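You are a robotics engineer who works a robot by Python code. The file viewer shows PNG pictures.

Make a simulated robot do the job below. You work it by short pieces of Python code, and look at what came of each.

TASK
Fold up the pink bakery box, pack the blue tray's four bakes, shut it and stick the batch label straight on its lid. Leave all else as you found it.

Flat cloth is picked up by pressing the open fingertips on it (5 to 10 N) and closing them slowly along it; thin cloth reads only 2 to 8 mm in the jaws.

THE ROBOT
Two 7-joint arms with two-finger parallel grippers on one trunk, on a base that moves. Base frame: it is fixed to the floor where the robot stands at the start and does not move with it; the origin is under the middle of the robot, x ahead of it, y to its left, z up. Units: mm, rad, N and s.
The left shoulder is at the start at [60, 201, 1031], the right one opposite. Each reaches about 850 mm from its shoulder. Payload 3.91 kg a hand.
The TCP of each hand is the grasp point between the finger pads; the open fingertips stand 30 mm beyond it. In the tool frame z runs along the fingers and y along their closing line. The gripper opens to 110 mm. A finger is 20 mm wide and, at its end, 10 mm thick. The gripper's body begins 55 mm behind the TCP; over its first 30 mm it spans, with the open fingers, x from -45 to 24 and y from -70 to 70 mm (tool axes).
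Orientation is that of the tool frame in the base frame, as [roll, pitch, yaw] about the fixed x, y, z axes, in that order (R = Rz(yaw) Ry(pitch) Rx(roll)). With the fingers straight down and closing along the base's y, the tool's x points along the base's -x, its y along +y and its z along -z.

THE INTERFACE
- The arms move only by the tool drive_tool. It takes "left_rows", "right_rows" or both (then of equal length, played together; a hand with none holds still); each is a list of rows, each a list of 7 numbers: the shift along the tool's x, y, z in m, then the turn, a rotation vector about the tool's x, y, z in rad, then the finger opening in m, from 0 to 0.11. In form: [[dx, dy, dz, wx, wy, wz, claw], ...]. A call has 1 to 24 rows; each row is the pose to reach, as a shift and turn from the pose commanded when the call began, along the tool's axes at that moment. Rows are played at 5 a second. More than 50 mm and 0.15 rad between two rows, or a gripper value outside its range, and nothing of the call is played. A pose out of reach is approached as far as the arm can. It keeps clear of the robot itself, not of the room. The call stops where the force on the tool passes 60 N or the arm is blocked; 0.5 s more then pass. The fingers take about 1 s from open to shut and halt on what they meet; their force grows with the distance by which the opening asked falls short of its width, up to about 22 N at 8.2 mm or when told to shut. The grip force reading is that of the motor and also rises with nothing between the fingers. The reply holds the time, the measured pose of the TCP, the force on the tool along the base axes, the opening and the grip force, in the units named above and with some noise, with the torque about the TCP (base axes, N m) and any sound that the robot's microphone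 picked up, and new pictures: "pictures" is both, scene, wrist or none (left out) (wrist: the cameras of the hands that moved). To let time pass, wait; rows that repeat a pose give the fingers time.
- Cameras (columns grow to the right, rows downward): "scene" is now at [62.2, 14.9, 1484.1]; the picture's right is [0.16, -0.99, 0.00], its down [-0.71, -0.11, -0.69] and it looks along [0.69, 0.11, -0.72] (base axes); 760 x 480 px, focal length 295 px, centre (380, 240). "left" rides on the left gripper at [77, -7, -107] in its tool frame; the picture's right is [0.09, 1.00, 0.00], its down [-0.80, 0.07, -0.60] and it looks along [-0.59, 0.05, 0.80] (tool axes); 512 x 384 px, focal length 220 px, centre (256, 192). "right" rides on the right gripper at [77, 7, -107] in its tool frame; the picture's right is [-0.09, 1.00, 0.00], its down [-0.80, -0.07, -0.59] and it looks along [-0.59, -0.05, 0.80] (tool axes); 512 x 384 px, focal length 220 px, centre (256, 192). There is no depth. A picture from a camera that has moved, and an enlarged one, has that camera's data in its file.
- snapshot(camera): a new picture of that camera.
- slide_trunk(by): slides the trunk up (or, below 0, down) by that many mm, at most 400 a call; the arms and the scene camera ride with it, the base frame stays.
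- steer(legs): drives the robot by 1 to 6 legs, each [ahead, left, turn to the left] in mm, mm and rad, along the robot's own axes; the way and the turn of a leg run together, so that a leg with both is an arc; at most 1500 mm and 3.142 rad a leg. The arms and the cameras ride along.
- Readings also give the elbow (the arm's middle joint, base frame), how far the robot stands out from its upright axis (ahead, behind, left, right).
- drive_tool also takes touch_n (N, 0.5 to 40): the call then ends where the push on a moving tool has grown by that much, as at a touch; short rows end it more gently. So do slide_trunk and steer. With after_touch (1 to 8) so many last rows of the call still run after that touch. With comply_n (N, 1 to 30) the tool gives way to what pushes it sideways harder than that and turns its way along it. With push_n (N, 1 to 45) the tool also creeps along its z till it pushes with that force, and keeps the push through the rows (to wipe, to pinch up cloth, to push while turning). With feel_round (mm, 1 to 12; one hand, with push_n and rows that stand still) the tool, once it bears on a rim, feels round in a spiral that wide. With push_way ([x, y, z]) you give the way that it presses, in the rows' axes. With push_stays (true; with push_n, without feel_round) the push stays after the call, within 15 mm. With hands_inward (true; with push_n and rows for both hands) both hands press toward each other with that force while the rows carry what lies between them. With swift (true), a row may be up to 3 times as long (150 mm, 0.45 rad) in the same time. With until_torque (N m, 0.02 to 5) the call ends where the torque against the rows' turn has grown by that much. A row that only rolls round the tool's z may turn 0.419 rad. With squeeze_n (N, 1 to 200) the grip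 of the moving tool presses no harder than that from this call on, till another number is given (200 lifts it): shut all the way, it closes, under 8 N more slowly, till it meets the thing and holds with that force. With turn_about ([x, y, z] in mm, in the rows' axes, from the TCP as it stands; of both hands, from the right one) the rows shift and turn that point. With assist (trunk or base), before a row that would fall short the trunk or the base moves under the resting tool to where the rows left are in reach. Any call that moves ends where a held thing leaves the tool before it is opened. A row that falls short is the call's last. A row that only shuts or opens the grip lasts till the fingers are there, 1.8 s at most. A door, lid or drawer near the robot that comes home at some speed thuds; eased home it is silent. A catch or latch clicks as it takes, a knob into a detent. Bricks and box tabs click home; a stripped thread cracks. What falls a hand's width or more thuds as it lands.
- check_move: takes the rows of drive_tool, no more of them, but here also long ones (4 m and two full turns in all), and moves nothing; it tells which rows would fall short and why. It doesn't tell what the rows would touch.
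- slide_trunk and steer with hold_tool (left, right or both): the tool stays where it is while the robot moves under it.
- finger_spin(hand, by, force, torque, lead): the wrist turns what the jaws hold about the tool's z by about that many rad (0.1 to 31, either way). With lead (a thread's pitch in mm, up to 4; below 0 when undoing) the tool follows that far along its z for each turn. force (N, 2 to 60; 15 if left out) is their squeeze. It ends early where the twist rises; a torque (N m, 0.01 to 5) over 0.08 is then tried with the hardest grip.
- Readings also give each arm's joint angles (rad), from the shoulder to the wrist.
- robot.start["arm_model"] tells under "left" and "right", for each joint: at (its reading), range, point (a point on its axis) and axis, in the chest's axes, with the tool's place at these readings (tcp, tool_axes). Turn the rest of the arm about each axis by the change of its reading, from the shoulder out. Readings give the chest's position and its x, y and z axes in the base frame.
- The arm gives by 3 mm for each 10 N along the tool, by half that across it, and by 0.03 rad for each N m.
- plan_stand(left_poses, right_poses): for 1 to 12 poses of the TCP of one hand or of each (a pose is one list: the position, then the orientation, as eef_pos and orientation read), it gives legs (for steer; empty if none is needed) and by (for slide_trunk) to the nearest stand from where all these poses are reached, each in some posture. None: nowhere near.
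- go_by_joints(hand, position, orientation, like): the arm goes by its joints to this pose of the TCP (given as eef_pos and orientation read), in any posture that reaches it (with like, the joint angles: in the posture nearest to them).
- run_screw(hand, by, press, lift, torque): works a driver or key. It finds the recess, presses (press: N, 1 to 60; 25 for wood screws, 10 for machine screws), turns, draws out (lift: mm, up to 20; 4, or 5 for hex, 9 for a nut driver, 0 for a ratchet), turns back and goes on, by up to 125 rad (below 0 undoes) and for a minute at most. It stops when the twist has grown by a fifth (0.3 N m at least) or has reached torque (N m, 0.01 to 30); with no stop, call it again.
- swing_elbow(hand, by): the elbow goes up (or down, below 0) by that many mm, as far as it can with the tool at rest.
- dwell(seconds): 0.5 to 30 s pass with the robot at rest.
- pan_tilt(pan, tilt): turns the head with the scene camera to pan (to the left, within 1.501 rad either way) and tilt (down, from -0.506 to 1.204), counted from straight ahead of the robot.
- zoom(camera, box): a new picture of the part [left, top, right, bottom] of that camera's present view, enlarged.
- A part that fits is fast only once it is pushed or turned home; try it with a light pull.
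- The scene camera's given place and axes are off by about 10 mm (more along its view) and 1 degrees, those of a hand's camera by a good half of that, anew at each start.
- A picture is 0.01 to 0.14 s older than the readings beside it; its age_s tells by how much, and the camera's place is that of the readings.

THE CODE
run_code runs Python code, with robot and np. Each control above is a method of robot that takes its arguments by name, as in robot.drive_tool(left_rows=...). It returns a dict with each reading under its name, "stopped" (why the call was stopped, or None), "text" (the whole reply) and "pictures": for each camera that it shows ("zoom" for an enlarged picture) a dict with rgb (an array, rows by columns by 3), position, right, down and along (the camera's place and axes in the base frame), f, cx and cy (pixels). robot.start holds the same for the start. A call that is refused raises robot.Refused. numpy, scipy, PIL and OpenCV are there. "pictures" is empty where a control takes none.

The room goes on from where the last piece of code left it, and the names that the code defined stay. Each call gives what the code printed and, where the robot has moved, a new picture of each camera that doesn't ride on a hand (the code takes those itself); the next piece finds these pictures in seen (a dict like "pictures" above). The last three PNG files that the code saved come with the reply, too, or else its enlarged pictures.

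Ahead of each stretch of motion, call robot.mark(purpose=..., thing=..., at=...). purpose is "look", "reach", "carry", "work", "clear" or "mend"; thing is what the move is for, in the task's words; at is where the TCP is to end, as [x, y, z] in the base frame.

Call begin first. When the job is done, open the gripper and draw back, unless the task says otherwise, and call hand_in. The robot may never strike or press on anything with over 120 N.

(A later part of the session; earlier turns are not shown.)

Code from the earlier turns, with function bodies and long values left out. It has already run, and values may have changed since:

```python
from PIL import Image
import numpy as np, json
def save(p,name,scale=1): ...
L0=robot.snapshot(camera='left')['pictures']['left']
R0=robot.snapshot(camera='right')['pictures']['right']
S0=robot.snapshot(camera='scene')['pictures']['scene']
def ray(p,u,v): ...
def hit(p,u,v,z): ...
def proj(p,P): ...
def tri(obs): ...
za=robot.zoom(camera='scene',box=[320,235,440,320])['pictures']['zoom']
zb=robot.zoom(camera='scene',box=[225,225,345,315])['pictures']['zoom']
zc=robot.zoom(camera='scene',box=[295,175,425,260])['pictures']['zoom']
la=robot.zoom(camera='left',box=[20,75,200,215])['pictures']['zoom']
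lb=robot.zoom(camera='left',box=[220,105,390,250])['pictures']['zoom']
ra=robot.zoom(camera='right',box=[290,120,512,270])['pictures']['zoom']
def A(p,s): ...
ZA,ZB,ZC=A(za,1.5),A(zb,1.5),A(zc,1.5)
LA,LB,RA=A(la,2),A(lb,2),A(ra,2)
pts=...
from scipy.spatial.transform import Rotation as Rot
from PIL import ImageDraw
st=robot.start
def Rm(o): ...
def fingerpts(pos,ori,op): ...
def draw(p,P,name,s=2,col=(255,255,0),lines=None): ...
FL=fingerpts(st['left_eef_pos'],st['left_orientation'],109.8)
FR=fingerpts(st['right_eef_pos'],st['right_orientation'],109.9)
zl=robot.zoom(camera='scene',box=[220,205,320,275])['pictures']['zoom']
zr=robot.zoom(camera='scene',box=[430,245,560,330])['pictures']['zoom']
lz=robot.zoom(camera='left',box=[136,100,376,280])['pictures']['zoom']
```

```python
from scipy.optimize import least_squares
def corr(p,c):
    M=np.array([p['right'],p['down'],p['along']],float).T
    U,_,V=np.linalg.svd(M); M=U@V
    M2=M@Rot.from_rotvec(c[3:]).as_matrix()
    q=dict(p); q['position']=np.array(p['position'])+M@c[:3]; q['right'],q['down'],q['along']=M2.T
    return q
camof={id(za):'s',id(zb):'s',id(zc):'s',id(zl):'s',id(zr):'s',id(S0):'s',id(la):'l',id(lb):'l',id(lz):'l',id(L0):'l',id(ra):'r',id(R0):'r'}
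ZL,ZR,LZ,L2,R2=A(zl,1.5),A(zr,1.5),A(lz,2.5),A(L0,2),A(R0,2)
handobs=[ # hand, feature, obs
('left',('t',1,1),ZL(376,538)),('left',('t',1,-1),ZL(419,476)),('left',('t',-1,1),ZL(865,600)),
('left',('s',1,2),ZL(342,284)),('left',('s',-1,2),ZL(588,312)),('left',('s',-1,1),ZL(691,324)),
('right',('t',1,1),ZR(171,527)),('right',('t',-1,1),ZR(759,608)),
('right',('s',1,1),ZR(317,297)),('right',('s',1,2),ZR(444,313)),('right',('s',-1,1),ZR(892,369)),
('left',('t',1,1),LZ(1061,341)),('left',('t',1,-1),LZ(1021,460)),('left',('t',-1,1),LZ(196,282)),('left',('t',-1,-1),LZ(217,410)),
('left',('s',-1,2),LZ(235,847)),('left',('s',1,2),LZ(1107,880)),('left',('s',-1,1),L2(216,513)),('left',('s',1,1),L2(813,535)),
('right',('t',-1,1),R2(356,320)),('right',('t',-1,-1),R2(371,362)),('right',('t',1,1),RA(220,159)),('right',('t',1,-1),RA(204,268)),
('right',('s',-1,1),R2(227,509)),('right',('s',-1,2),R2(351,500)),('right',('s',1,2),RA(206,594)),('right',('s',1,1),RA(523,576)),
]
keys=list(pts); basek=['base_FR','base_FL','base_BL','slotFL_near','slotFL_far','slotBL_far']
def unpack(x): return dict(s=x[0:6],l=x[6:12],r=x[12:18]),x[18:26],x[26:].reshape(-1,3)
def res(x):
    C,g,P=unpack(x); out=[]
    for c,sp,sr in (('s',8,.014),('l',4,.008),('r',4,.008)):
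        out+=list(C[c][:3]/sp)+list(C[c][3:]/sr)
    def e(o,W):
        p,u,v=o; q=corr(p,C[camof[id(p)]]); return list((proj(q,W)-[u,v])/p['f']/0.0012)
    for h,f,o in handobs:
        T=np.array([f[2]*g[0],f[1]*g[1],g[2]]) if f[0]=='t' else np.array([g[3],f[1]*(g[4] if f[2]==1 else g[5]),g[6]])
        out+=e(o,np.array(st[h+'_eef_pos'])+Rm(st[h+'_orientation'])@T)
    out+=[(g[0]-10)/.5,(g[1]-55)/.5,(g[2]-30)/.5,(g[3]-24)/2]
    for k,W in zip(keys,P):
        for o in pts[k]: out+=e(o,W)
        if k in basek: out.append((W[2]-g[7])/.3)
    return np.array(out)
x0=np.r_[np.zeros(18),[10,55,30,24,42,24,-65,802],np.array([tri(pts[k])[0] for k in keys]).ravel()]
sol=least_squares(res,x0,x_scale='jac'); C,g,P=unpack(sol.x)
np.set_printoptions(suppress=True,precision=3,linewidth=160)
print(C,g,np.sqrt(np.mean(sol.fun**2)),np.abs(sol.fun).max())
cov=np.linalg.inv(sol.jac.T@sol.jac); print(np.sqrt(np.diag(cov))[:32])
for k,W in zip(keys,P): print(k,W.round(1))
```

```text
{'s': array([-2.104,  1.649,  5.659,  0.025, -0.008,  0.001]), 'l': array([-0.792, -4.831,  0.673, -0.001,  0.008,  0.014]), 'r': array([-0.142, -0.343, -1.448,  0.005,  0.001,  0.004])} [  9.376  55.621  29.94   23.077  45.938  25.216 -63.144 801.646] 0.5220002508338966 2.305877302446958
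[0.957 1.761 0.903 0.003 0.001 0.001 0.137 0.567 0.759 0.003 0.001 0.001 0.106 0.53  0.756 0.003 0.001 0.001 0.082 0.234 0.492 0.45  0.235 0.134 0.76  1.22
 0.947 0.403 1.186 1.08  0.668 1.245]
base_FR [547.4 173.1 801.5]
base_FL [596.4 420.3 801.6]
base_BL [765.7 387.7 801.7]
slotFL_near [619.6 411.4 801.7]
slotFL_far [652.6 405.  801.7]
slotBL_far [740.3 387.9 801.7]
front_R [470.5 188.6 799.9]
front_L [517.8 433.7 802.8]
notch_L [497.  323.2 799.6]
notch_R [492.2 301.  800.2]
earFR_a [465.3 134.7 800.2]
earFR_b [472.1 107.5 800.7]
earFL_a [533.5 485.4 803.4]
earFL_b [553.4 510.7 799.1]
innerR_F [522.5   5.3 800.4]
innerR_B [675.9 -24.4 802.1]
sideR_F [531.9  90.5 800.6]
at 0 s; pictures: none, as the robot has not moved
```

```python
import cv2
CAL={'scene':C['s'].copy(),'left':C['l'].copy(),'right':C['r'].copy()}
def snap(cam): return corr(robot.snapshot(camera=cam)['pictures'][cam],CAL[cam])
def zoom(cam,box): return corr(robot.zoom(camera=cam,box=[int(b) for b in box])['pictures']['zoom'],CAL[cam])
zac,zbc,zcc=[corr(z,CAL['scene']) for z in (za,zb,zc)]
ZT=801.6
FRc,FLc=hit(zac,358/1.5,436/1.5,ZT),hit(zbc,523/1.5,303/1.5,ZT)
BLc,BRc=hit(zcc,132/1.5,440/1.5,ZT),hit(zcc,713/1.5,597/1.5,ZT)
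O=(FRc+FLc+BLc+BRc)/4; ev=(FLc-FRc+BLc-BRc); ev/=np.linalg.norm(ev); eu=np.array([ev[1],-ev[0],0])
print(O,np.degrees(np.arctan2(eu[1],eu[0])))
def loc(P): d=P-O; return np.array([d@eu,d@ev,d[2]]).round(1)
for n,(z,u,v) in dict(FR=(zac,358,436),BR=(zac,543,88),FL=(zbc,523,303),BL=(zcc,132,440),
 frontR=(zac,254,629),frontL=(zbc,398,461),earFRa=(zac,420,667),earFRb=(zac,511,659),earFRc=(zac,573,519),earFR0=(zac,258,625),
 sideRF=(zac,595,508),sideRF2=(zac,600,499),sideRB=(zac,753,145),spineRB=(zac,767,159),innerRF=(zac,853,568),innerRB=(zac,973,219),
 tabF0=(zac,878,524),tabF1=(zac,902,454),tabB0=(zac,948,322),tabB1=(zac,969,260),
 slotF00=(zac,369,376),slotF01=(zac,382,379),slotF10=(zac,409,302),slotF11=(zac,421,304),slotB00=(zac,468,192),slotB11=(zac,515,130),
 earBRb=(zcc,958,541),earBRa=(zcc,906,503),earBRc=(zcc,915,641),backR=(zcc,781,462),backL=(zcc,227,325),lidR0=(zcc,766,457),lidL0=(zcc,246,326),
 lidR1=(zcc,891,223),lidL1=(zcc,414,117),wingR0=(zcc,888,231),wingR1=(zcc,1026,301),wingR2=(zcc,987,389),wingRm=(zcc,900,436),wingL1=(zcc,245,124),wingL2=(zcc,181,198),
 tuckR0=(zcc,882,219),tuckR1=(zcc,918,152),tuckR2=(zcc,888,117),tuckL2=(zcc,532,43),tuckL0=(zcc,426,119),innerLF=(zbc,175,179),sideLF=(zbc,341,246),earFLb=(zbc,248,365),earBLb=(zcc,43,309),
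 notchL=(zbc,674,554),notchR=(zbc,730,574),notchB=(zbc,710,538)).items():
    print(n,loc(hit(z,u/1.5,v/1.5,ZT)))
def topview(p,z,x0,x1,y0,y1,s=1.5):
    xs=np.arange(x1,x0,-1/s); ys=np.arange(y1,y0,-1/s); Y,X=np.meshgrid(ys,xs)
    uv=proj(p,np.c_[X.ravel(),Y.ravel(),np.full(X.size,z)]).astype('float32')
    return cv2.remap(np.asarray(p['rgb']),uv[:,0].reshape(X.shape),uv[:,1].reshape(X.shape),cv2.INTER_CUBIC)
big=zoom('scene',[150,130,620,400])
im=Image.fromarray(topview(big,800,380,1200,-450,750,1.0)); d=ImageDraw.Draw(im)
for x in range(400,1200,100): d.line([0,1200-x,10,1200-x],fill='yellow'); d.text((12,1200-x-5),str(x),fill='yellow')
for y in range(-400,750,100): d.line([750-y,0,750-y,10],fill='yellow'); d.text((750-y,12),str(y),fill='yellow')
im.save('a.png')
```

```text
[656.564 279.846 801.6  ] -11.465198372595697
FR [ -86.2 -126.7    0. ]
BR [  86.5 -125.6    0. ]
FL [-86.8 125.7   0. ]
BL [ 86.8 126.9   0. ]
frontR [-165.2 -126.8    0. ]
frontL [-165.8  124.1    0. ]
earFRa [-159.4 -180.6    0. ]
earFRb [-146.9 -205.8    0. ]
earFRc [ -91.9 -205.4    0. ]
earFR0 [-163.5 -127.3    0. ]
sideRF [ -85.4 -210.6    0. ]
sideRF2 [ -81.5 -210.9    0. ]
sideRB [  86.1 -209.1    0. ]
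spineRB [  81.2 -216.1    0. ]
innerRF [ -78.  -295.3    0. ]
innerRB [  79.1 -294.4    0. ]
tabF0 [ -59.1 -298.2    0. ]
tabF1 [ -29.7 -298.1    0. ]
tabB0 [  29.9 -298.1    0. ]
tabB1 [  59.8 -297.9    0. ]
slotF00 [ -62.  -119.8    0. ]
slotF01 [ -61.6 -124.5    0. ]
slotF10 [ -27.4 -119.6   -0. ]
slotF11 [ -26.8 -123.9    0. ]
slotB00 [  27.5 -119.2    0. ]
slotB11 [  62.4 -123.7    0. ]
earBRb [ 147.7 -203.8    0. ]
earBRa [ 161.  -178.3    0. ]
earBRc [  91.2 -204.6    0. ]
backR [ 166.2 -124.     0. ]
backL [164.8 126.7   0. ]
lidR0 [ 166.9 -117.3    0. ]
lidL0 [167.  118.8   0. ]
lidR1 [ 330.9 -115.7    0. ]
lidL1 [330.7 119.8   0. ]
wingR0 [ 324.9 -116.3    0. ]
wingR1 [ 298.8 -187.3    0. ]
wingR2 [ 237.7 -188.3    0. ]
wingRm [ 197.6 -163.8    0. ]
wingL1 [298.1 191.5   0. ]
wingL2 [237.  190.6   0. ]
tuckR0 [ 332.3 -111.     0. ]
tuckR1 [ 386.2 -110.4    0. ]
tuckR2 [407.9 -88.7   0. ]
tuckL2 [406.9  93.4   0. ]
tuckL0 [331.2 113.8   0. ]
innerLF [-80.1 294.9   0. ]
sideLF [-86.8 209.4   0. ]
earFLb [-148.4  203.8    0. ]
earBLb [146.7 206.2   0. ]
notchL [-165.6    9.9    0. ]
notchR [-166.   -12.6    0. ]
notchB [-155.4    1.8   -0. ]
at 0 s; pictures: a.png
```

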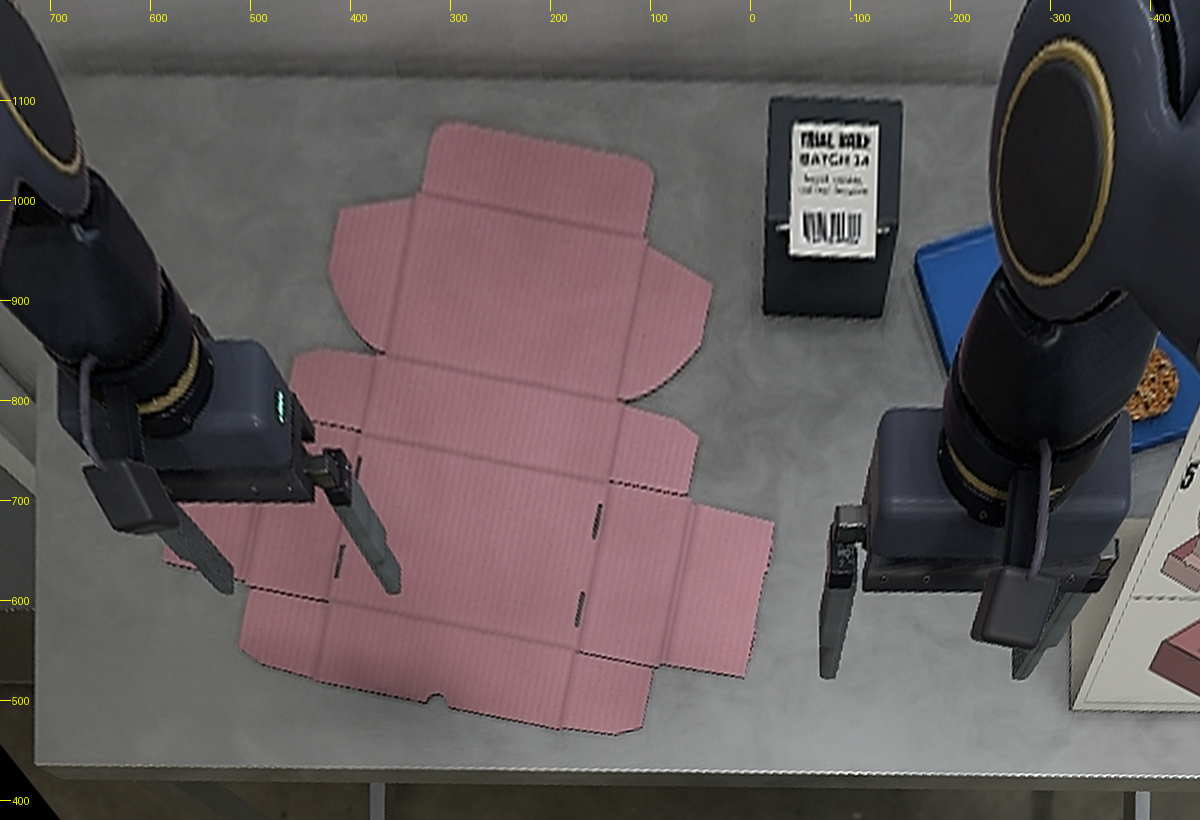

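```python
S=snap('scene')
print('feet',hit(S,260,387,0),hit(S,577,447,0))
Rc=corr(R0,CAL['right']); print('base front',[hit(Rc,u/2,v/2,200).round() for u,v in [(440,3),(490,37),(600,30),(670,3)]], 'feet',hit(Rc,840/2,132/2,0),hit(Rc,268/2,183/2,0))
print('table edge',hit(S,157,295,799),hit(S,540,358,799),hit(S,755,392,799))
z=zoom('scene',[370,285,430,320]); save(z,'a.png',1.5); print(z['f'])
z=zoom('scene',[420,175,480,225]); save(z,'b.png',1.5); zlab0=z
z=zoom('scene',[200,380,560,480]); save(z,'c.png',1.2)
rs=[robot.snapshot(camera='left') for i in range(4)]
print(rs[0].keys()); print([r.get('left_eef_pos') for r in rs])
```

```text
feet [472.722 672.268   0.   ] [ 463.009 -737.231    0.   ]
base front [array([ 191., -211.,  200.]), array([ 244., -131.,  200.]), array([252.,  63., 200.]), array([226., 181., 200.])] feet [485.841 666.6     0.   ] [ 471.572 -727.47     0.   ]
table edge [433.383 709.941 799.   ] [ 417.148 -297.395  799.   ] [ 413.227 -733.876  799.   ]
3738.8
dict_keys(['stopped', 'text', 'taken', 'pictures'])
[None, None, None, None]
at 0 s; pictures: a.png, b.png, c.png
```

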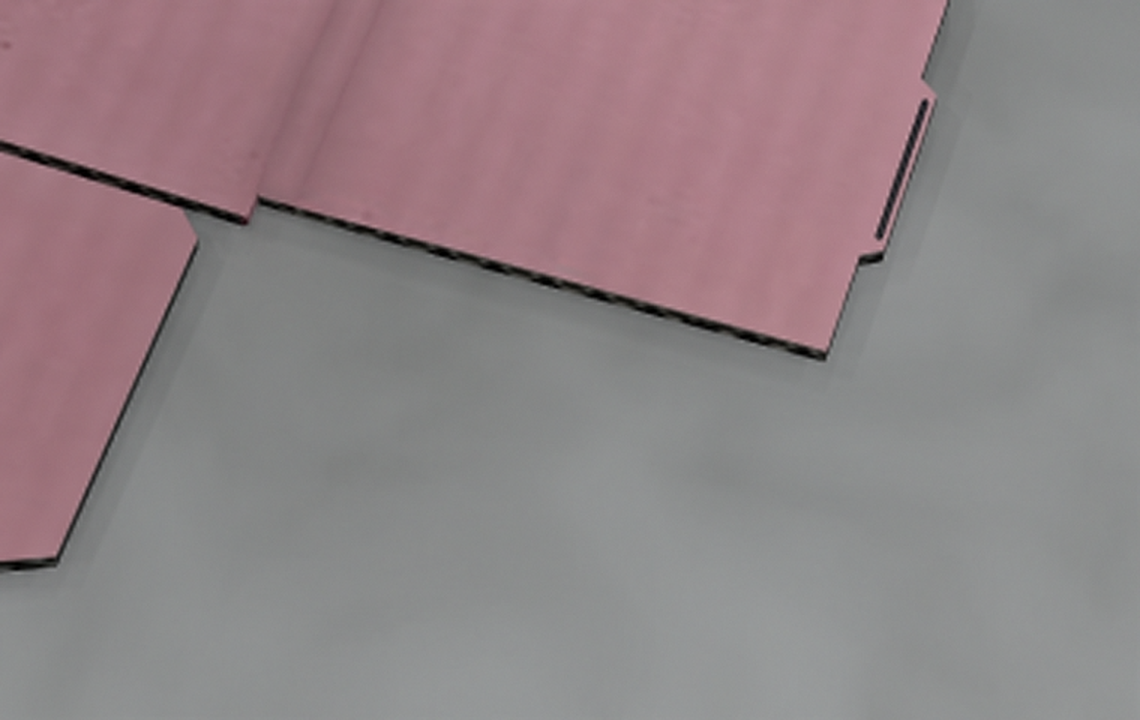

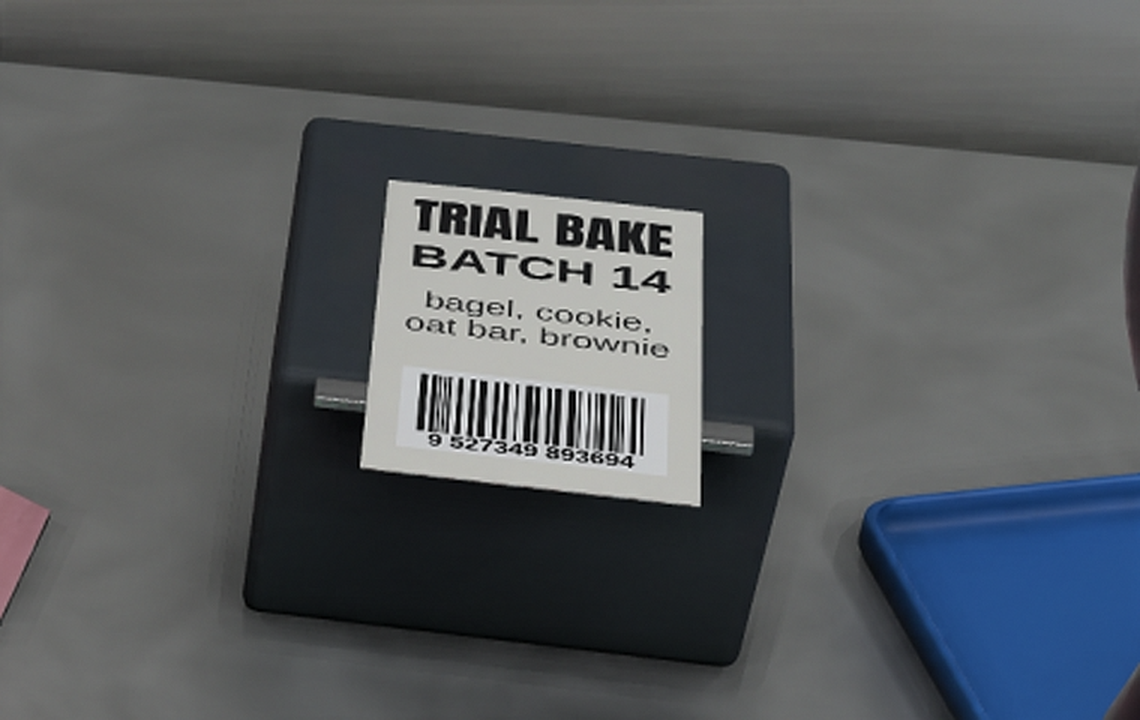

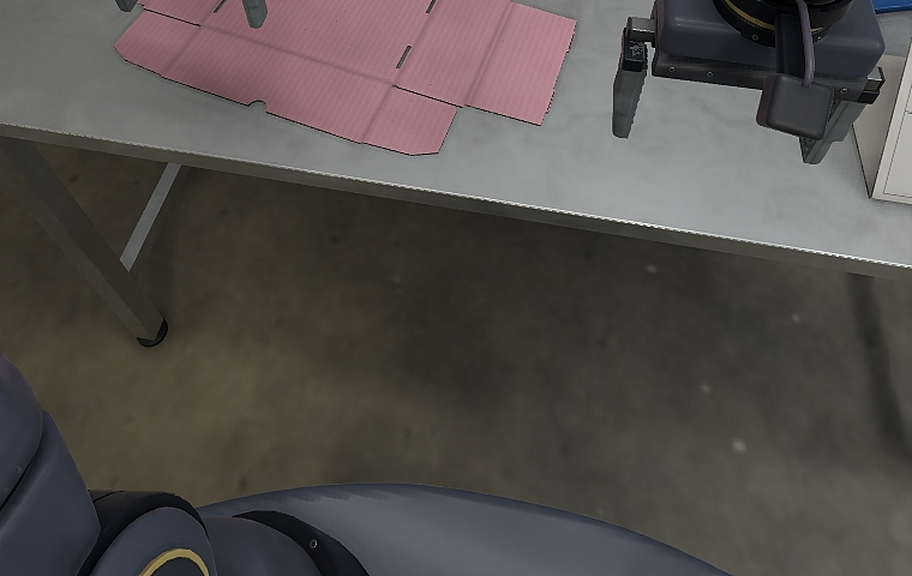

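```python
AM=robot.start['arm_model']
def fk(h,q):
    m=AM[h]; T=np.eye(4); Js=[]
    for i in range(7):
        a=np.array(m['axis'][i]); a=a/np.linalg.norm(a); p=np.array(m['point'][i])
        Js.append((T[:3,:3]@a,T[:3,:3]@p+T[:3,3]))
        R=Rot.from_rotvec(a*(q[i]-m['at'][i])).as_matrix(); Ti=np.eye(4); Ti[:3,:3]=R; Ti[:3,3]=p-R@p; T=T@Ti
    return T[:3,:3]@np.array(m['tcp'])+T[:3,3], T[:3,:3]@np.array(m['tool_axes']).T, Js
def ik(h,p,R,q0=None,it=60):
    m=AM[h]; lo,hi=np.array(m['range']).T; q=np.array(m['at'] if q0 is None else q0,float)
    for k in range(it):
        pp,RR,Js=fk(h,q); e=np.r_[(p-pp)/300,Rot.from_matrix(R@RR.T).as_rotvec()]
        if np.linalg.norm(e)<1e-3: break
        J=np.array([np.r_[np.cross(a,pp-o)/300,a] for a,o in Js]).T
        w=np.ones(7)
        for _ in range(2):
            Jw=J*w; dq=w*(Jw.T@np.linalg.solve(Jw@Jw.T+1e-3*np.eye(6),e))
            w=np.where(((q>hi-.06)&(dq>0))|((q<lo+.06)&(dq<0)),0.01,w)
        dq*=min(1,.3/np.abs(dq).max()); q=np.clip(q+dq,lo+.05,hi-.05)
    return q,np.linalg.norm(e[:3])*300,np.linalg.norm(e[3:]),Js
print(AM['left']['point'])
for h in ('left','right'):
    P_=np.array(AM[h]['point']); print(np.linalg.norm(P_[3]-P_[1]),np.linalg.norm(P_[5]-P_[3]),np.linalg.norm(P_[5]-AM[h]['tcp']))
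BOX=dict(O=np.array([O[0],O[1],799.1]),yaw=np.arctan2(eu[1],eu[0]))
def RB(): return Rot.from_euler('z',BOX['yaw']).as_matrix()
def W(u,v,w): return BOX['O']+RB()@np.array([u,v,w],float)
def Lc(P): return (np.asarray(P)-BOX['O'])@RB()
RD=np.diag([-1.,1,-1])
def ori(yaw=0,ru=0,rv=0):
    # fingers down, camera toward robot; yaw about w (deg), then lean about box u and v axes (deg)
    return RB()@Rot.from_euler('y',rv,degrees=True).as_matrix()@Rot.from_euler('x',ru,degrees=True).as_matrix()@Rot.from_euler('z',yaw,degrees=True).as_matrix()@RD
tests=[('right',(-150,-50,30),ori(90)),('right',(-50,-50,100),ori(90)),('right',(165,-170,30),ori(90)),('right',(130,-200,30),ori(0)),('right',(0,-290,30),ori(0)),('right',(0,-100,200),ori(0)),
('right',(-110,-170,60),ori(90)),('left',(0,40,33),ori(0)),('left',(0,290,30),ori(0)),('left',(130,200,30),ori(0)),('left',(0,100,200),ori(0)),('right',(400,0,30),ori(90,0,-35)),('right',(100,-100,250),ori(90,0,-45))]
for (bx,by,bh,cz) in [(150,280,0,1030),(200,280,0,1030),(200,330,-.2,1030),(200,330,-.2,1130),(170,330,-.2,1100)]:
    Rz=Rot.from_euler('z',bh).as_matrix(); out=[]
    for h,p,R in tests:
        q,ep,er,Js=ik(h,Rz.T@(W(*p)-[bx,by,cz]),Rz.T@R); out.append((round(ep),round(q[3],1),round(q[5],1)))
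    print((bx,by,bh,cz),[tuple(float(a) for a in o) for o in out])
```

```text
[[58.6, 145.9, -150.8], [58.4, 201.0, 0.4], [91.3, 236.3, 89.6], [167.9, 318.6, 297.8], [262.0, 319.4, 264.4], [462.0, 321.2, 193.6], [462.2, 321.3, 123.6]]
338.03368175375664 312.02437404792596 205.00063414536064
338.07034770887554 312.0037820283594 205.00041463372702
(150, 280, 0, 1030) [(0.0, 2.0, 0.6), (0.0, 1.7, 1.0), (0.0, 1.0, 1.1), (0.0, 1.2, 1.0), (0.0, 1.8, 0.7), (0.0, 1.5, 1.2), (0.0, 2.1, 0.7), (0.0, 1.5, 0.9), (0.0, 1.3, 0.9), (0.0, 0.7, 1.3), (0.0, 1.3, 1.3), (72.0, 0.1, 0.8), (0.0, 1.7, 0.7)]
(200, 280, 0, 1030) [(0.0, 2.2, 0.6), (0.0, 1.9, 0.9), (0.0, 1.3, 1.0), (0.0, 1.5, 0.8), (0.0, 2.0, 0.6), (0.0, 1.7, 1.1), (0.0, 2.3, 0.6), (0.0, 1.7, 0.8), (0.0, 1.6, 0.8), (0.0, 1.0, 1.1), (0.0, 1.6, 1.2), (32.0, 0.1, 0.9), (0.0, 1.9, 0.8)]
(200, 330, -0.2, 1030) [(0.0, 2.1, 0.6), (0.0, 1.8, 0.9), (0.0, 1.0, 1.1), (0.0, 1.2, 1.0), (0.0, 1.8, 0.7), (0.0, 1.6, 1.2), (0.0, 2.2, 0.6), (0.0, 1.8, 0.7), (0.0, 1.7, 0.7), (0.0, 1.2, 1.0), (0.0, 1.7, 1.2), (59.0, 0.1, 0.8), (0.0, 1.8, 0.7)]
(200, 330, -0.2, 1130) [(0.0, 2.1, 0.3), (0.0, 1.8, 0.7), (0.0, 1.0, 1.0), (0.0, 1.2, 0.8), (0.0, 1.8, 0.5), (0.0, 1.7, 0.9), (0.0, 2.2, 0.3), (0.0, 1.7, 0.5), (0.0, 1.7, 0.5), (0.0, 1.2, 0.8), (0.0, 1.8, 0.9), (72.0, 0.1, 0.7), (0.0, 1.9, 0.5)]
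(170, 330, -0.2, 1100) [(0.0, 2.0, 0.5), (0.0, 1.7, 0.8), (0.0, 0.8, 1.1), (0.0, 1.0, 0.9), (0.0, 1.7, 0.6), (0.0, 1.5, 1.0), (0.0, 2.1, 0.5), (0.0, 1.6, 0.6), (0.0, 1.6, 0.6), (0.0, 1.0, 0.9), (0.0, 1.6, 1.0), (91.0, 0.1, 0.7), (0.0, 1.7, 0.5)]
at 0 s; pictures: none, as the robot has not moved
```

```python
robot.mark(purpose='reach',thing='pink bakery box',at=[690,540,1017])
r=robot.steer(legs=[[190,290,-0.1]]); print(r['text']); last=r
```

```text
time: 2.3
left_eef_pos: [699.7, 549.7, 1018.3]
left_orientation: [3.14, 0.0, 3.035]
left_ft_force: [0.1, -0.5, 0.1]
left_torque: [0.0, -0.04, 0.01]
left_opening: 109.8
left_grasp_force: 0.0
left_joint angles: [0.079, 0.33, -0.047, 1.557, -0.353, 1.23, -0.009]
left_elbow: [405.3, 578.6, 1325.7]
right_eef_pos: [553.2, 135.8, 1081.5]
right_orientation: [3.141, -0.002, 3.035]
right_ft_force: [-0.4, -0.4, -0.1]
right_torque: [0.02, -0.03, 0.0]
right_opening: 109.9
right_grasp_force: 0.1
right_joint angles: [-0.457, 0.187, 0.091, 1.792, -0.321, 1.363, 0.648]
right_elbow: [288.7, -20.5, 1353.4]
trunk travel left (down, up): [-475.0, 115.0]
robot x, y, heading: [204.7, 277.7, -0.104]
stands out: [510.0, 287.0, 391.0, 362.0]
chest position: [205.8, 279.1, 1031.7]
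chest axes: [[0.9945, -0.105, -0.001], [0.105, 0.9945, 0.0003], [0.001, -0.0004, 1.0]]
head pan, tilt: [0.159, 0.801]
at 2 s; pictures: scene
```

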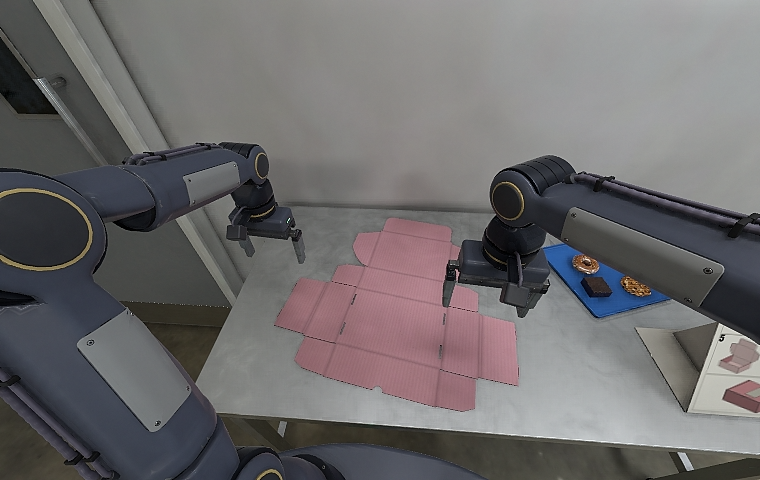

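```python
TH=2.5
def Rax(ax,deg): return Rot.from_euler(ax,deg,degrees=True).as_matrix()
def hinge(p,ax,deg):
    T=np.eye(4); R=Rax(ax,deg); p=np.array(p,float); T[:3,:3]=R; T[:3,3]=p-R@p; return T
HW=1.25
def model(a=None,w=TH):
    # panel outlines in the box frame; a: fold angles in degrees
    a=dict(a or {}); g=lambda k:a.get(k,0); out={}
    def put(n,T,pp): out[n]=np.array([(T@np.array([x,y,w,1]))[:3] for x,y in pp+[pp[0]]])
    I=np.eye(4); put('base',I,[(-86.5,-129),(86.5,-129),(86.5,129),(-86.5,129)])
    TF=hinge((-86.5,0,HW),'y',g('F')); put('F',TF,[(-86.5,-126),(-165.7,-126),(-165.7,-11),(-155,0),(-165.7,11),(-165.7,126),(-86.5,126)])
    TB=hinge((86.5,0,HW),'y',-g('B')); put('B',TB,[(86.5,-126),(166,-126),(166,126),(86.5,126)])
    TL=TB@hinge((166.5,0,HW),'y',-g('L')); put('L',TL,[(166.5,-117.7),(331,-117.7),(331,117.7),(166.5,117.7)])
    TT=TL@hinge((331,0,HW),'y',-g('T')); put('T',TT,[(331,-112.4),(386,-112.4),(401,-106),(407.5,-91),(407.5,91),(401,106),(386,112.4),(331,112.4)])
    for s,n in ((1,'l'),(-1,'r')):
        put('EF'+n,TF@hinge((0,s*126,HW),'x',s*g('EF'+n)),[(-88.5,s*126),(-163.5,s*126),(-160,s*180),(-147.3,s*205),(-91.5,s*205),(-88.5,s*202)])
        put('EB'+n,TB@hinge((0,s*126,HW),'x',s*g('EB'+n)),[(88.5,s*126),(163.5,s*126),(160,s*180),(147.3,s*205),(91.5,s*205),(88.5,s*202)])
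        TS=hinge((0,s*129,HW),'x',s*g('S'+n)); put('S'+n,TS,[(-86,s*129),(-86,s*209.7),(86,s*209.7),(86,s*129)])
        TP=TS@hinge((0,s*209.7,HW),'x',s*g('I'+n)/2); TI=TP@hinge((0,s*216.3,HW),'x',s*g('I'+n)/2)
        put('I'+n,TI,[(-81.3,s*216.3),(-79,s*295),(-61,s*295),(-59.5,s*298),(-29.7,s*298),(-28,s*295),(28,s*295),(29.7,s*298),(59.5,s*298),(61,s*295),(79,s*295),(81.3,s*216.3)])
        put('W'+n,TL@hinge((0,s*117.7,HW),'x',s*g('W'+n)),[(167,s*117.7),(178,s*143),(197.6,s*165),(237.4,s*189.5),(298.5,s*189.5),(325,s*117.7)])
        for su in (1,-1): put('slot'+n+str(su),I,[(su*27.4,s*119.5),(su*62,s*119.5),(su*62,s*124),(su*27.4,s*124)])
    return out
def over(p,a,name,s=1.5,only=None,P=None):
    M=model(a); draw(p,P,name,s,lines=[[W(*x) for x in M[k]] for k in M if only is None or k in only])
z1=zoom('scene',[265,255,405,400]); over(z1,{},'a.png')
z2=zoom('scene',[385,295,535,420]); over(z2,{},'b.png')
z3=zoom('scene',[530,225,680,325]); save(z3,'c.png',1.5); ztray1=z3
```

```text
at 2 s; pictures: a.png, b.png, c.png
```

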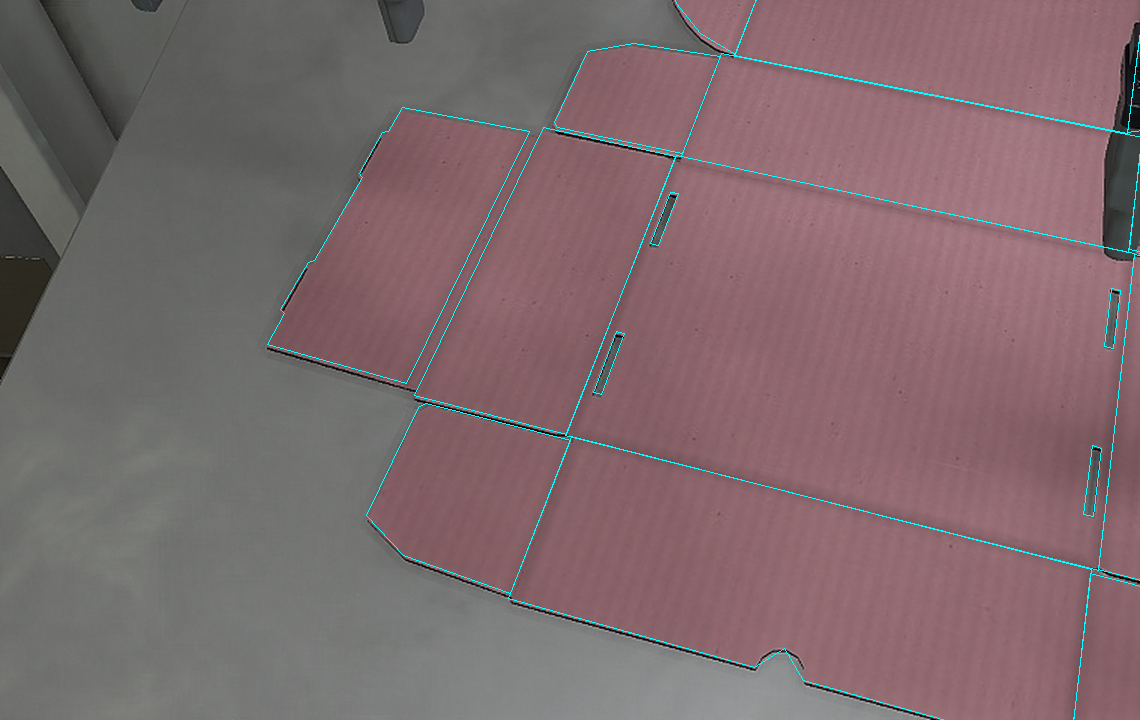

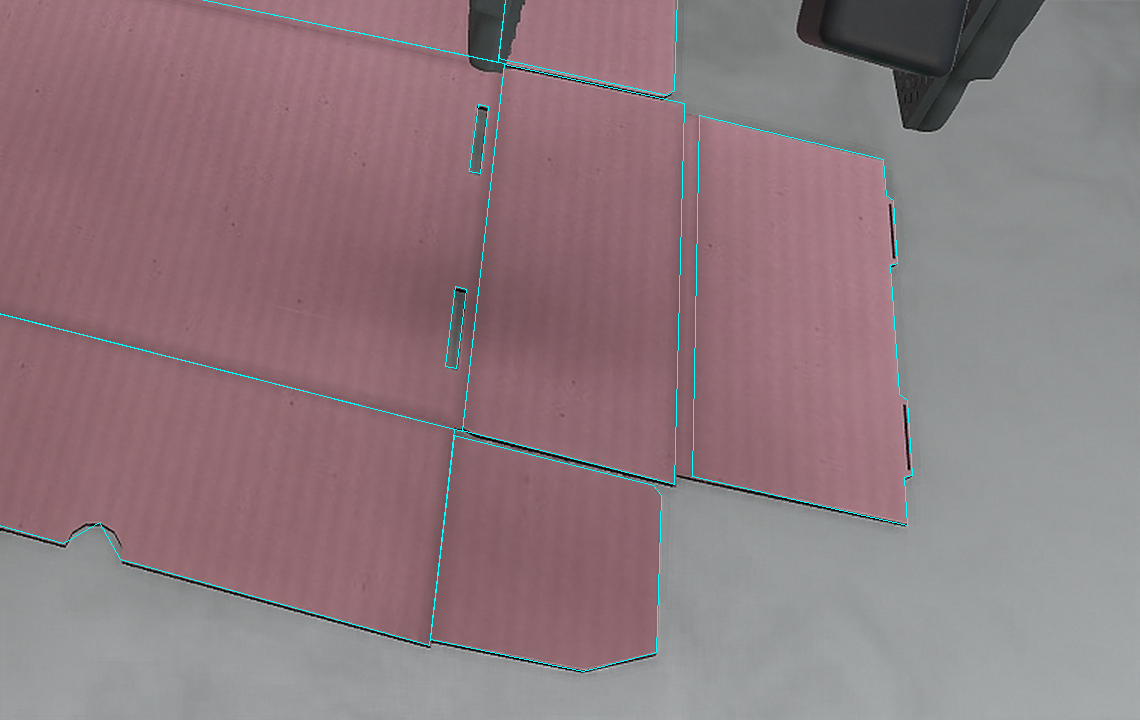

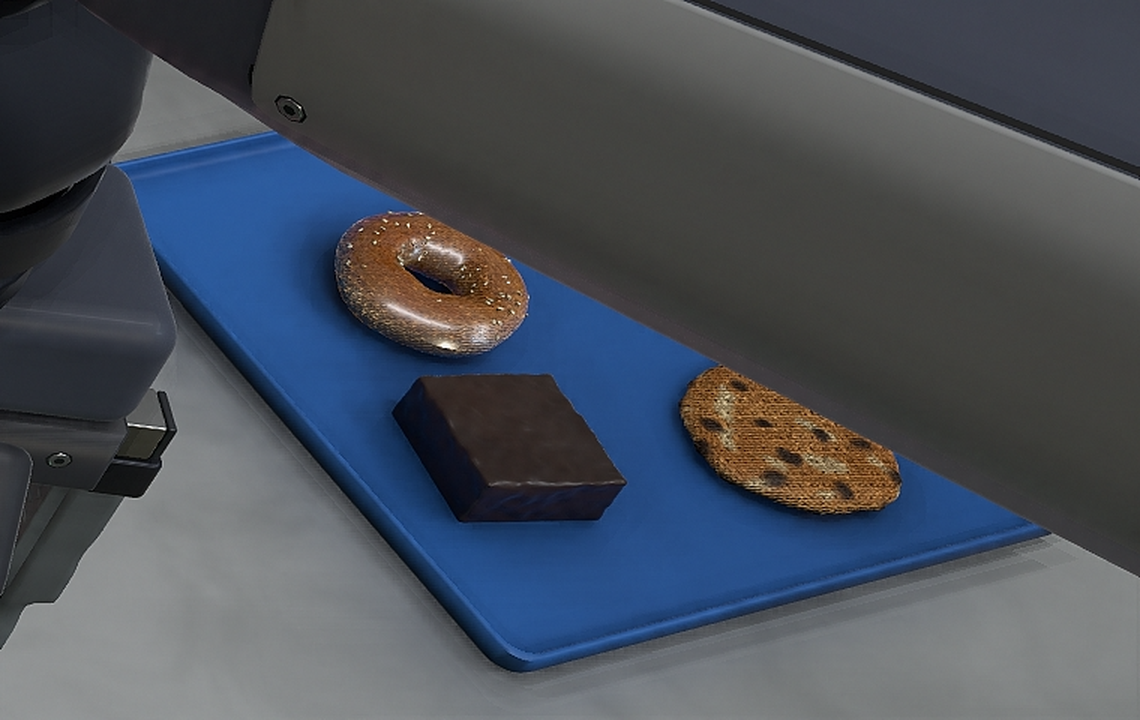

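```python
from scipy.interpolate import CubicSpline, PchipInterpolator
from scipy.spatial.transform import Slerp, RotationSpline
HN=('left','right'); LOG=[]
OP={'left':109.8,'right':109.9}
def meas(h): return np.array(last[h+'_eef_pos'],float),Rm(last[h+'_orientation'])
def force(h): return np.array(last[h+'_ft_force'],float)
CMD={h:meas(h) for h in HN}
def resync(h):
    p,R=meas(h); F=force(h); F=F if np.linalg.norm(F)>1.5 else 0*F
    ft=R.T@F; CMD[h]=(p-R@(ft*[.15,.15,.3]),R)
def rows_of(h,poses):
    p0,R0=CMD[h]
    return [[*map(float,R0.T@(p-p0)/1000),*map(float,Rot.from_matrix(R0.T@R).as_rotvec()),float(np.clip(o,0,110)/1000)] for p,R,o in poses]
def dense(h,wps,n=400,smooth=True):
    ps=[CMD[h][0]]+[w[0] for w in wps]; Rs=[CMD[h][1]]+[w[1] for w in wps]; os_=[OP[h]]+[w[2] for w in wps]
    d=[max(np.linalg.norm(ps[i+1]-ps[i]),300*Rot.from_matrix(Rs[i].T@Rs[i+1]).magnitude(),.3*abs(os_[i+1]-os_[i]),1e-3) for i in range(len(wps))]
    t=np.r_[0,np.cumsum(d)]; s=np.linspace(0,t[-1],n); s[-1]=t[-1]
    if smooth and len(wps)>1: Pp=PchipInterpolator(t,np.array(ps))(s)
    else: Pp=np.array([np.interp(s,t,np.array(ps)[:,k]) for k in range(3)]).T
    RR=Slerp(t,Rot.from_matrix(np.array(Rs)))(s); oo=np.interp(s,t,os_)
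    c=np.r_[0,np.cumsum(np.maximum(np.maximum(np.linalg.norm(np.diff(Pp,axis=0),axis=1),300*(RR[:-1].inv()*RR[1:]).magnitude()),.3*np.abs(np.diff(oo)))+1e-9)]
    return Pp,RR,oo,c
def plan(wps,step=40,n=None,smooth=True,ease=.25):
    D={h:dense(h,w,smooth=smooth) for h,w in wps.items()}
    if n is None: n=max(2,int(np.ceil(max(d[3][-1] for d in D.values())*(1+ease)/step)))
    x=np.arange(1,n+1)/n; f=x-ease*np.sin(2*np.pi*x)/(2*np.pi); out={}
    for h,(Pp,RR,oo,c) in D.items():
        cc=f*c[-1]; sl=Slerp(c,RR)
        out[h]=[(np.array([np.interp(a,c,Pp[:,k]) for k in range(3)]),sl(min(a,c[-1])).as_matrix(),np.interp(a,c,oo)) for a in cc]
    return out
def report(hs=HN):
    for h in hs:
        p,R=meas(h); print(' ',h,'loc',Lc(p).round(1),'F',(force(h)@RB()).round(1),'T',(np.array(last[h+'_torque'])@RB()).round(2),'op',last[h+'_opening'],'g',last[h+'_grasp_force'],'cmd-meas',((CMD[h][0]-p)@RB()).round(1))
def extra(r):
    for ln in r['text'].split('\n'):
        if not any(ln.startswith(k) for k in ('left_','right_','trunk travel','robot x','stands out','chest','head pan','time:')): print('  |',ln)
def play(P,quiet=False,**kw):
    global last
    n=len(next(iter(P.values()))); i=0
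    while i<n:
        m=min(24,n-i) if n-i<=24 or n-i>=36 else (n-i)//2
        a={h+'_rows':rows_of(h,P[h][i:i+m]) for h in P}
        last=robot.drive_tool(**a,**kw); LOG.append(last['text'])
        for h in P:
            OP[h]=P[h][i+m-1][2]
            if last['stopped'] or 'push_n' in kw or 'comply_n' in kw: resync(h)
            else: CMD[h]=(P[h][i+m-1][0].copy(),P[h][i+m-1][1].copy())
        if not quiet or last['stopped']: print('t',last['time'],'stopped:',last['stopped']); extra(last)
        if last['stopped']: break
        i+=m
    if not quiet: report(list(P))
    return last
def check(P):
    n=len(next(iter(P.values()))); idx=np.unique(np.linspace(0,n-1,min(n,24)).round().astype(int))
    r=robot.check_move(**{h+'_rows':rows_of(h,[P[h][i] for i in idx]) for h in P}); print(n,'rows;',r['text'])
def tipp(P,R,op,s): return (np.asarray(P)-R@np.array([0,s*op/2,30.]),R,op)
def mark(pu,th,at): robot.mark(purpose=pu,thing=th,at=[float(round(a,1)) for a in at])
RFW=ori(90,0,-2.5)
P1=plan({'left':[(W(0,70,90),ori(0),100),(W(0,55,40),ori(0),100)],'right':[tipp(W(-175,-85,60),RFW,100,1),tipp(W(-172,-80,8),RFW,100,1)]})
check(P1)
```

```text
16 rows; every row is in reach
at 2 s; pictures: scene
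```

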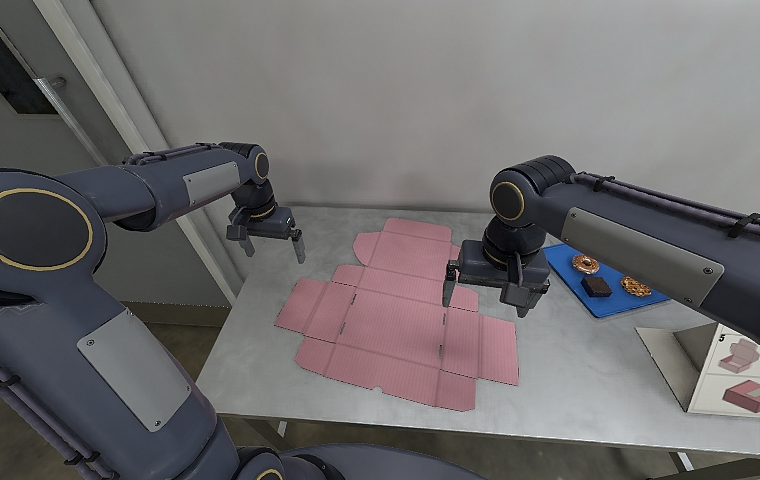

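```python
mark('reach','pink bakery box front wall',P1['right'][-1][0])
play(P1)
mark('work','pink bakery box (hold the base down)',W(0,55,32.5))
play({'left':[(CMD['left'][0],CMD['left'][1],100)]*3},push_n=22,push_stays=True)
print(last['text'])
z=zoom('right',[256,100,432,232]); over(z,{},'a.png',2)
save(snap('right'),'b.png',2)
```

```text
t 6.7 stopped: None
  | left joints allow a turn about the tool's z of: [4.014, -3.491]
  | right joints allow a turn about the tool's z of: [4.887, -3.142]
  left loc [ 1.  54.5 41.1] F [0.1 0.5 0.1] T [0.02 0.   0.02] op 99.8 g 0.1 cmd-meas [-1.   0.5 -1.1]
  right loc [-124.5  -79.2   41.6] F [-0.1  0.5  0. ] T [0.   0.03 0.04] op 100.0 g 0.0 cmd-meas [ 1.2 -0.8 -1.4]
t 7.6 stopped: None
  | left joints allow a turn about the tool's z of: [4.014, -3.491]
  left loc [ 0.6 55.3 34.1] F [-2.4  2.  23.7] T [0.11 0.11 0.03] op 99.7 g 0.1 cmd-meas [ 0.4 -0.3 -7.1]
time: 7.6
left_eef_pos: [668.1, 333.9, 833.2]
left_orientation: [-3.141, 0.004, 2.943]
left_ft_force: [-2.0, 2.4, 23.7]
left_mean force: [-0.44, 0.79, 9.79]
left_still pressing with: 22
left_torque: [0.13, 0.09, 0.03]
left_opening: 99.7
left_grasp_force: 0.1
left_joint angles: [-0.262, 0.792, -0.035, 1.792, -0.503, 0.702, 0.553]
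left_elbow: [518.1, 471.5, 1277.9]
right_eef_pos: [518.3, 227.1, 840.9]
right_orientation: [-3.099, 0.001, -1.773]
right_ft_force: [0.5, -0.1, 0.6]
right_mean force: [0.11, 0.07, 0.08]
right_torque: [0.0, 0.02, 0.01]
right_opening: 100.0
right_grasp_force: 0.1
right_joint angles: [-0.499, 0.733, 0.141, 2.154, -0.798, 0.586, -0.127]
right_elbow: [439.2, 66.0, 1306.9]
left joints allow a turn about the tool's z of: [4.014, -3.491]
trunk travel left (down, up): [-475.0, 115.0]
robot x, y, heading: [204.6, 277.6, -0.104]
stands out: [512.0, 287.0, 289.0, 296.0]
chest position: [204.6, 278.5, 1030.9]
chest axes: [[0.9945, -0.1047, -0.0006], [0.1047, 0.9945, -0.0001], [0.0006, 0.0001, 1.0]]
head pan, tilt: [0.159, 0.801]
at 8 s; pictures: scene, a.png, b.png
```

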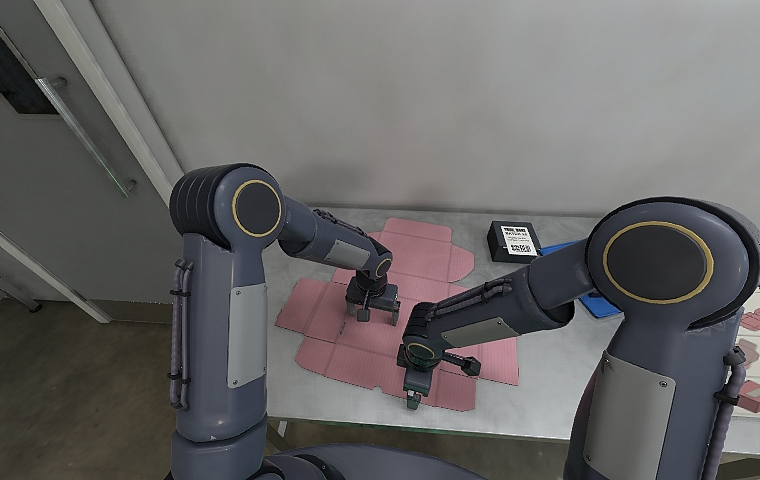

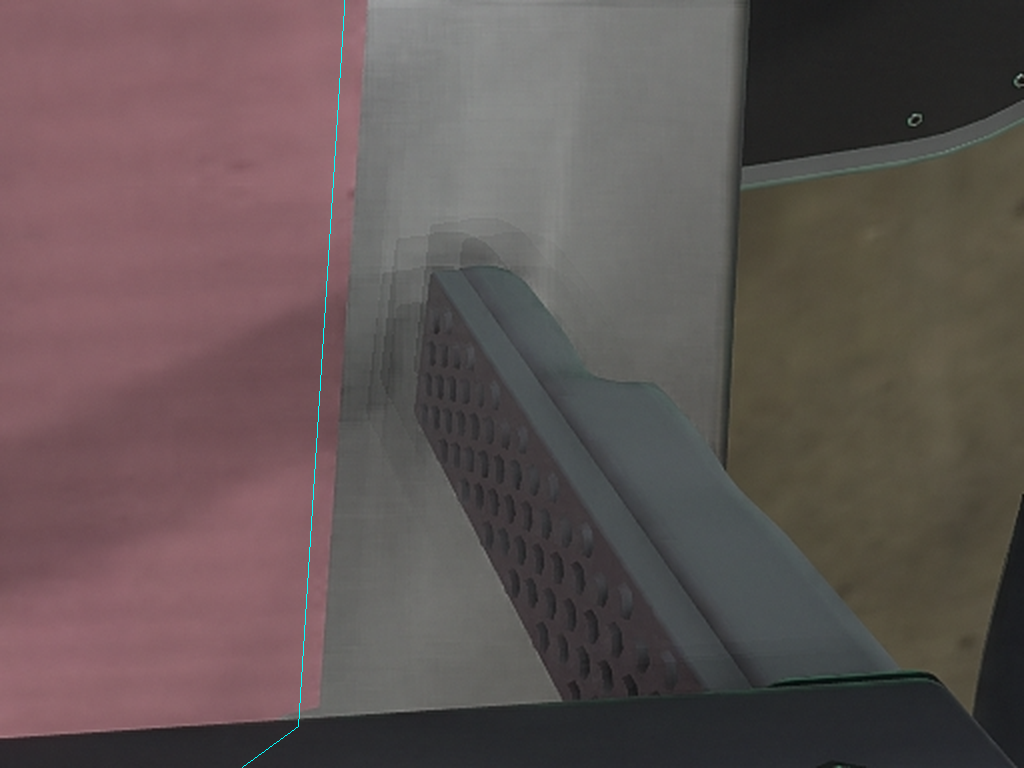

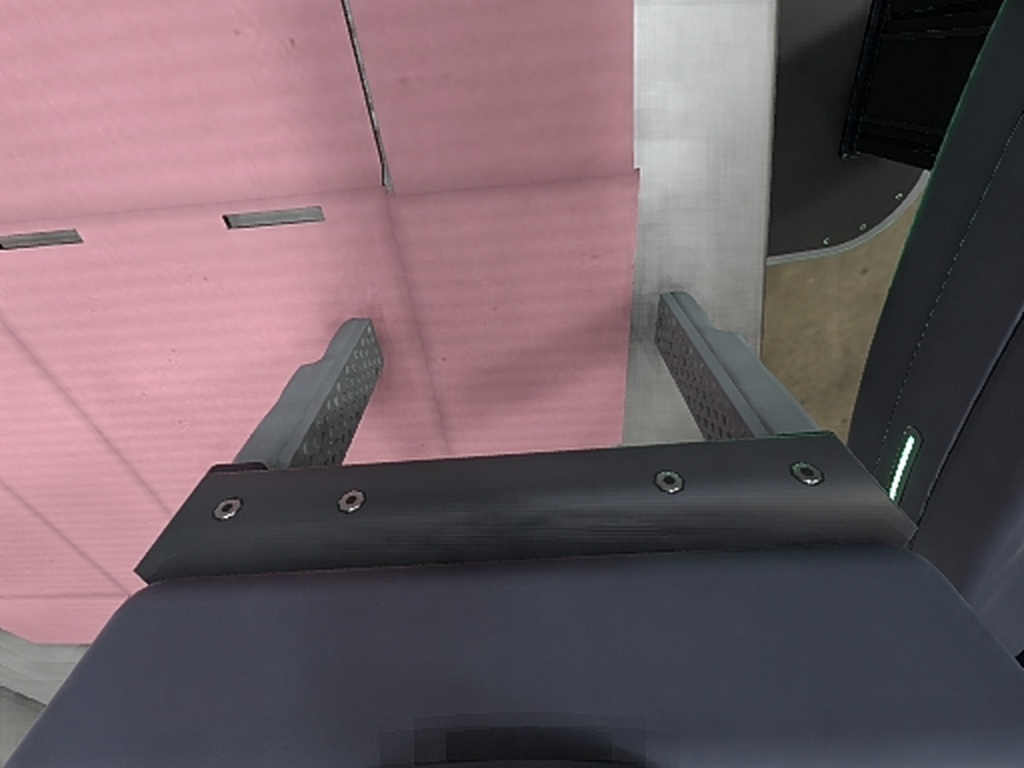

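```python
BOX['O'][2]=800.6
def rel(h,d,n=1,op=None,R=None):
    p,R0=CMD[h]; d=RB()@np.array(d,float); o=OP[h] if op is None else op
    return [(p+d*(i+1)/n,R0 if R is None else R,o) for i in range(n)]
def tip(h,s,cmd=False):
    p,R=CMD[h] if cmd else meas(h); return Lc(p+R@np.array([0,s*OP[h]/2,30.]))
mark('reach','pink bakery box front wall',tipp(W(-171,-80,0),RFW,100,1)[0])
pp=rel('right',(1.5,0,-5),1); pp+=[(pp[0][0]+[0,0,-1.2*i],pp[0][1],100) for i in range(1,6)]
play({'right':pp},touch_n=2); print(tip('right',1),tip('right',-1)); print(last['text'])
z=zoom('right',[286,120,382,192]); over(z,{},'a.png',2)
```

```text
t 9.2 stopped: stopped in row 5 (right hand): the force on the tool changed by as much as was asked; the commanded pose now lies on the row's line, as far along as the tool got
  | right joints allow a turn about the tool's z of: [4.887, -3.142]
  | stopped in row 5 (right hand): the force on the tool changed by as much as was asked; the commanded pose now lies on the row's line, as far along as the tool got
  right loc [-122.9  -77.6   32.2] F [ 1.7 -0.1  1.3] T [0.   0.04 0.  ] op 99.6 g 0.0 cmd-meas [-0.3  0.  -0.4]
[-171.565  -77.617    0.098] [-71.655 -77.627   4.356]
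time: 9.2
left_eef_pos: [668.2, 333.9, 833.1]
left_orientation: [-3.141, 0.0, 2.941]
left_ft_force: [-2.6, 2.5, 21.7]
left_still pressing with: 22
left_torque: [0.08, 0.11, 0.0]
left_opening: 99.7
left_grasp_force: 0.0
left_joint angles: [-0.262, 0.791, -0.033, 1.792, -0.501, 0.705, 0.552]
left_elbow: [518.1, 471.5, 1277.9]
right_eef_pos: [520.7, 228.2, 832.8]
right_orientation: [-3.099, 0.0, -1.771]
right_ft_force: [1.7, -0.4, 1.3]
right_torque: [0.01, 0.04, 0.0]
right_opening: 99.6
right_grasp_force: 0.0
right_joint angles: [-0.499, 0.759, 0.127, 2.147, -0.813, 0.567, -0.119]
right_elbow: [449.0, 70.5, 1299.6]
right joints allow a turn about the tool's z of: [4.887, -3.142]
trunk travel left (down, up): [-475.0, 115.0]
robot x, y, heading: [204.7, 277.6, -0.104]
stands out: [513.0, 287.0, 289.0, 296.0]
chest position: [204.8, 278.5, 1030.5]
chest axes: [[0.9945, -0.1049, -0.0007], [0.1049, 0.9945, -0.0002], [0.0008, 0.0001, 1.0]]
head pan, tilt: [0.159, 0.801]
stopped in row 5 (right hand): the force on the tool changed by as much as was asked; the commanded pose now lies on the row's line, as far along as the tool got
at 9 s; pictures: scene, a.png
```

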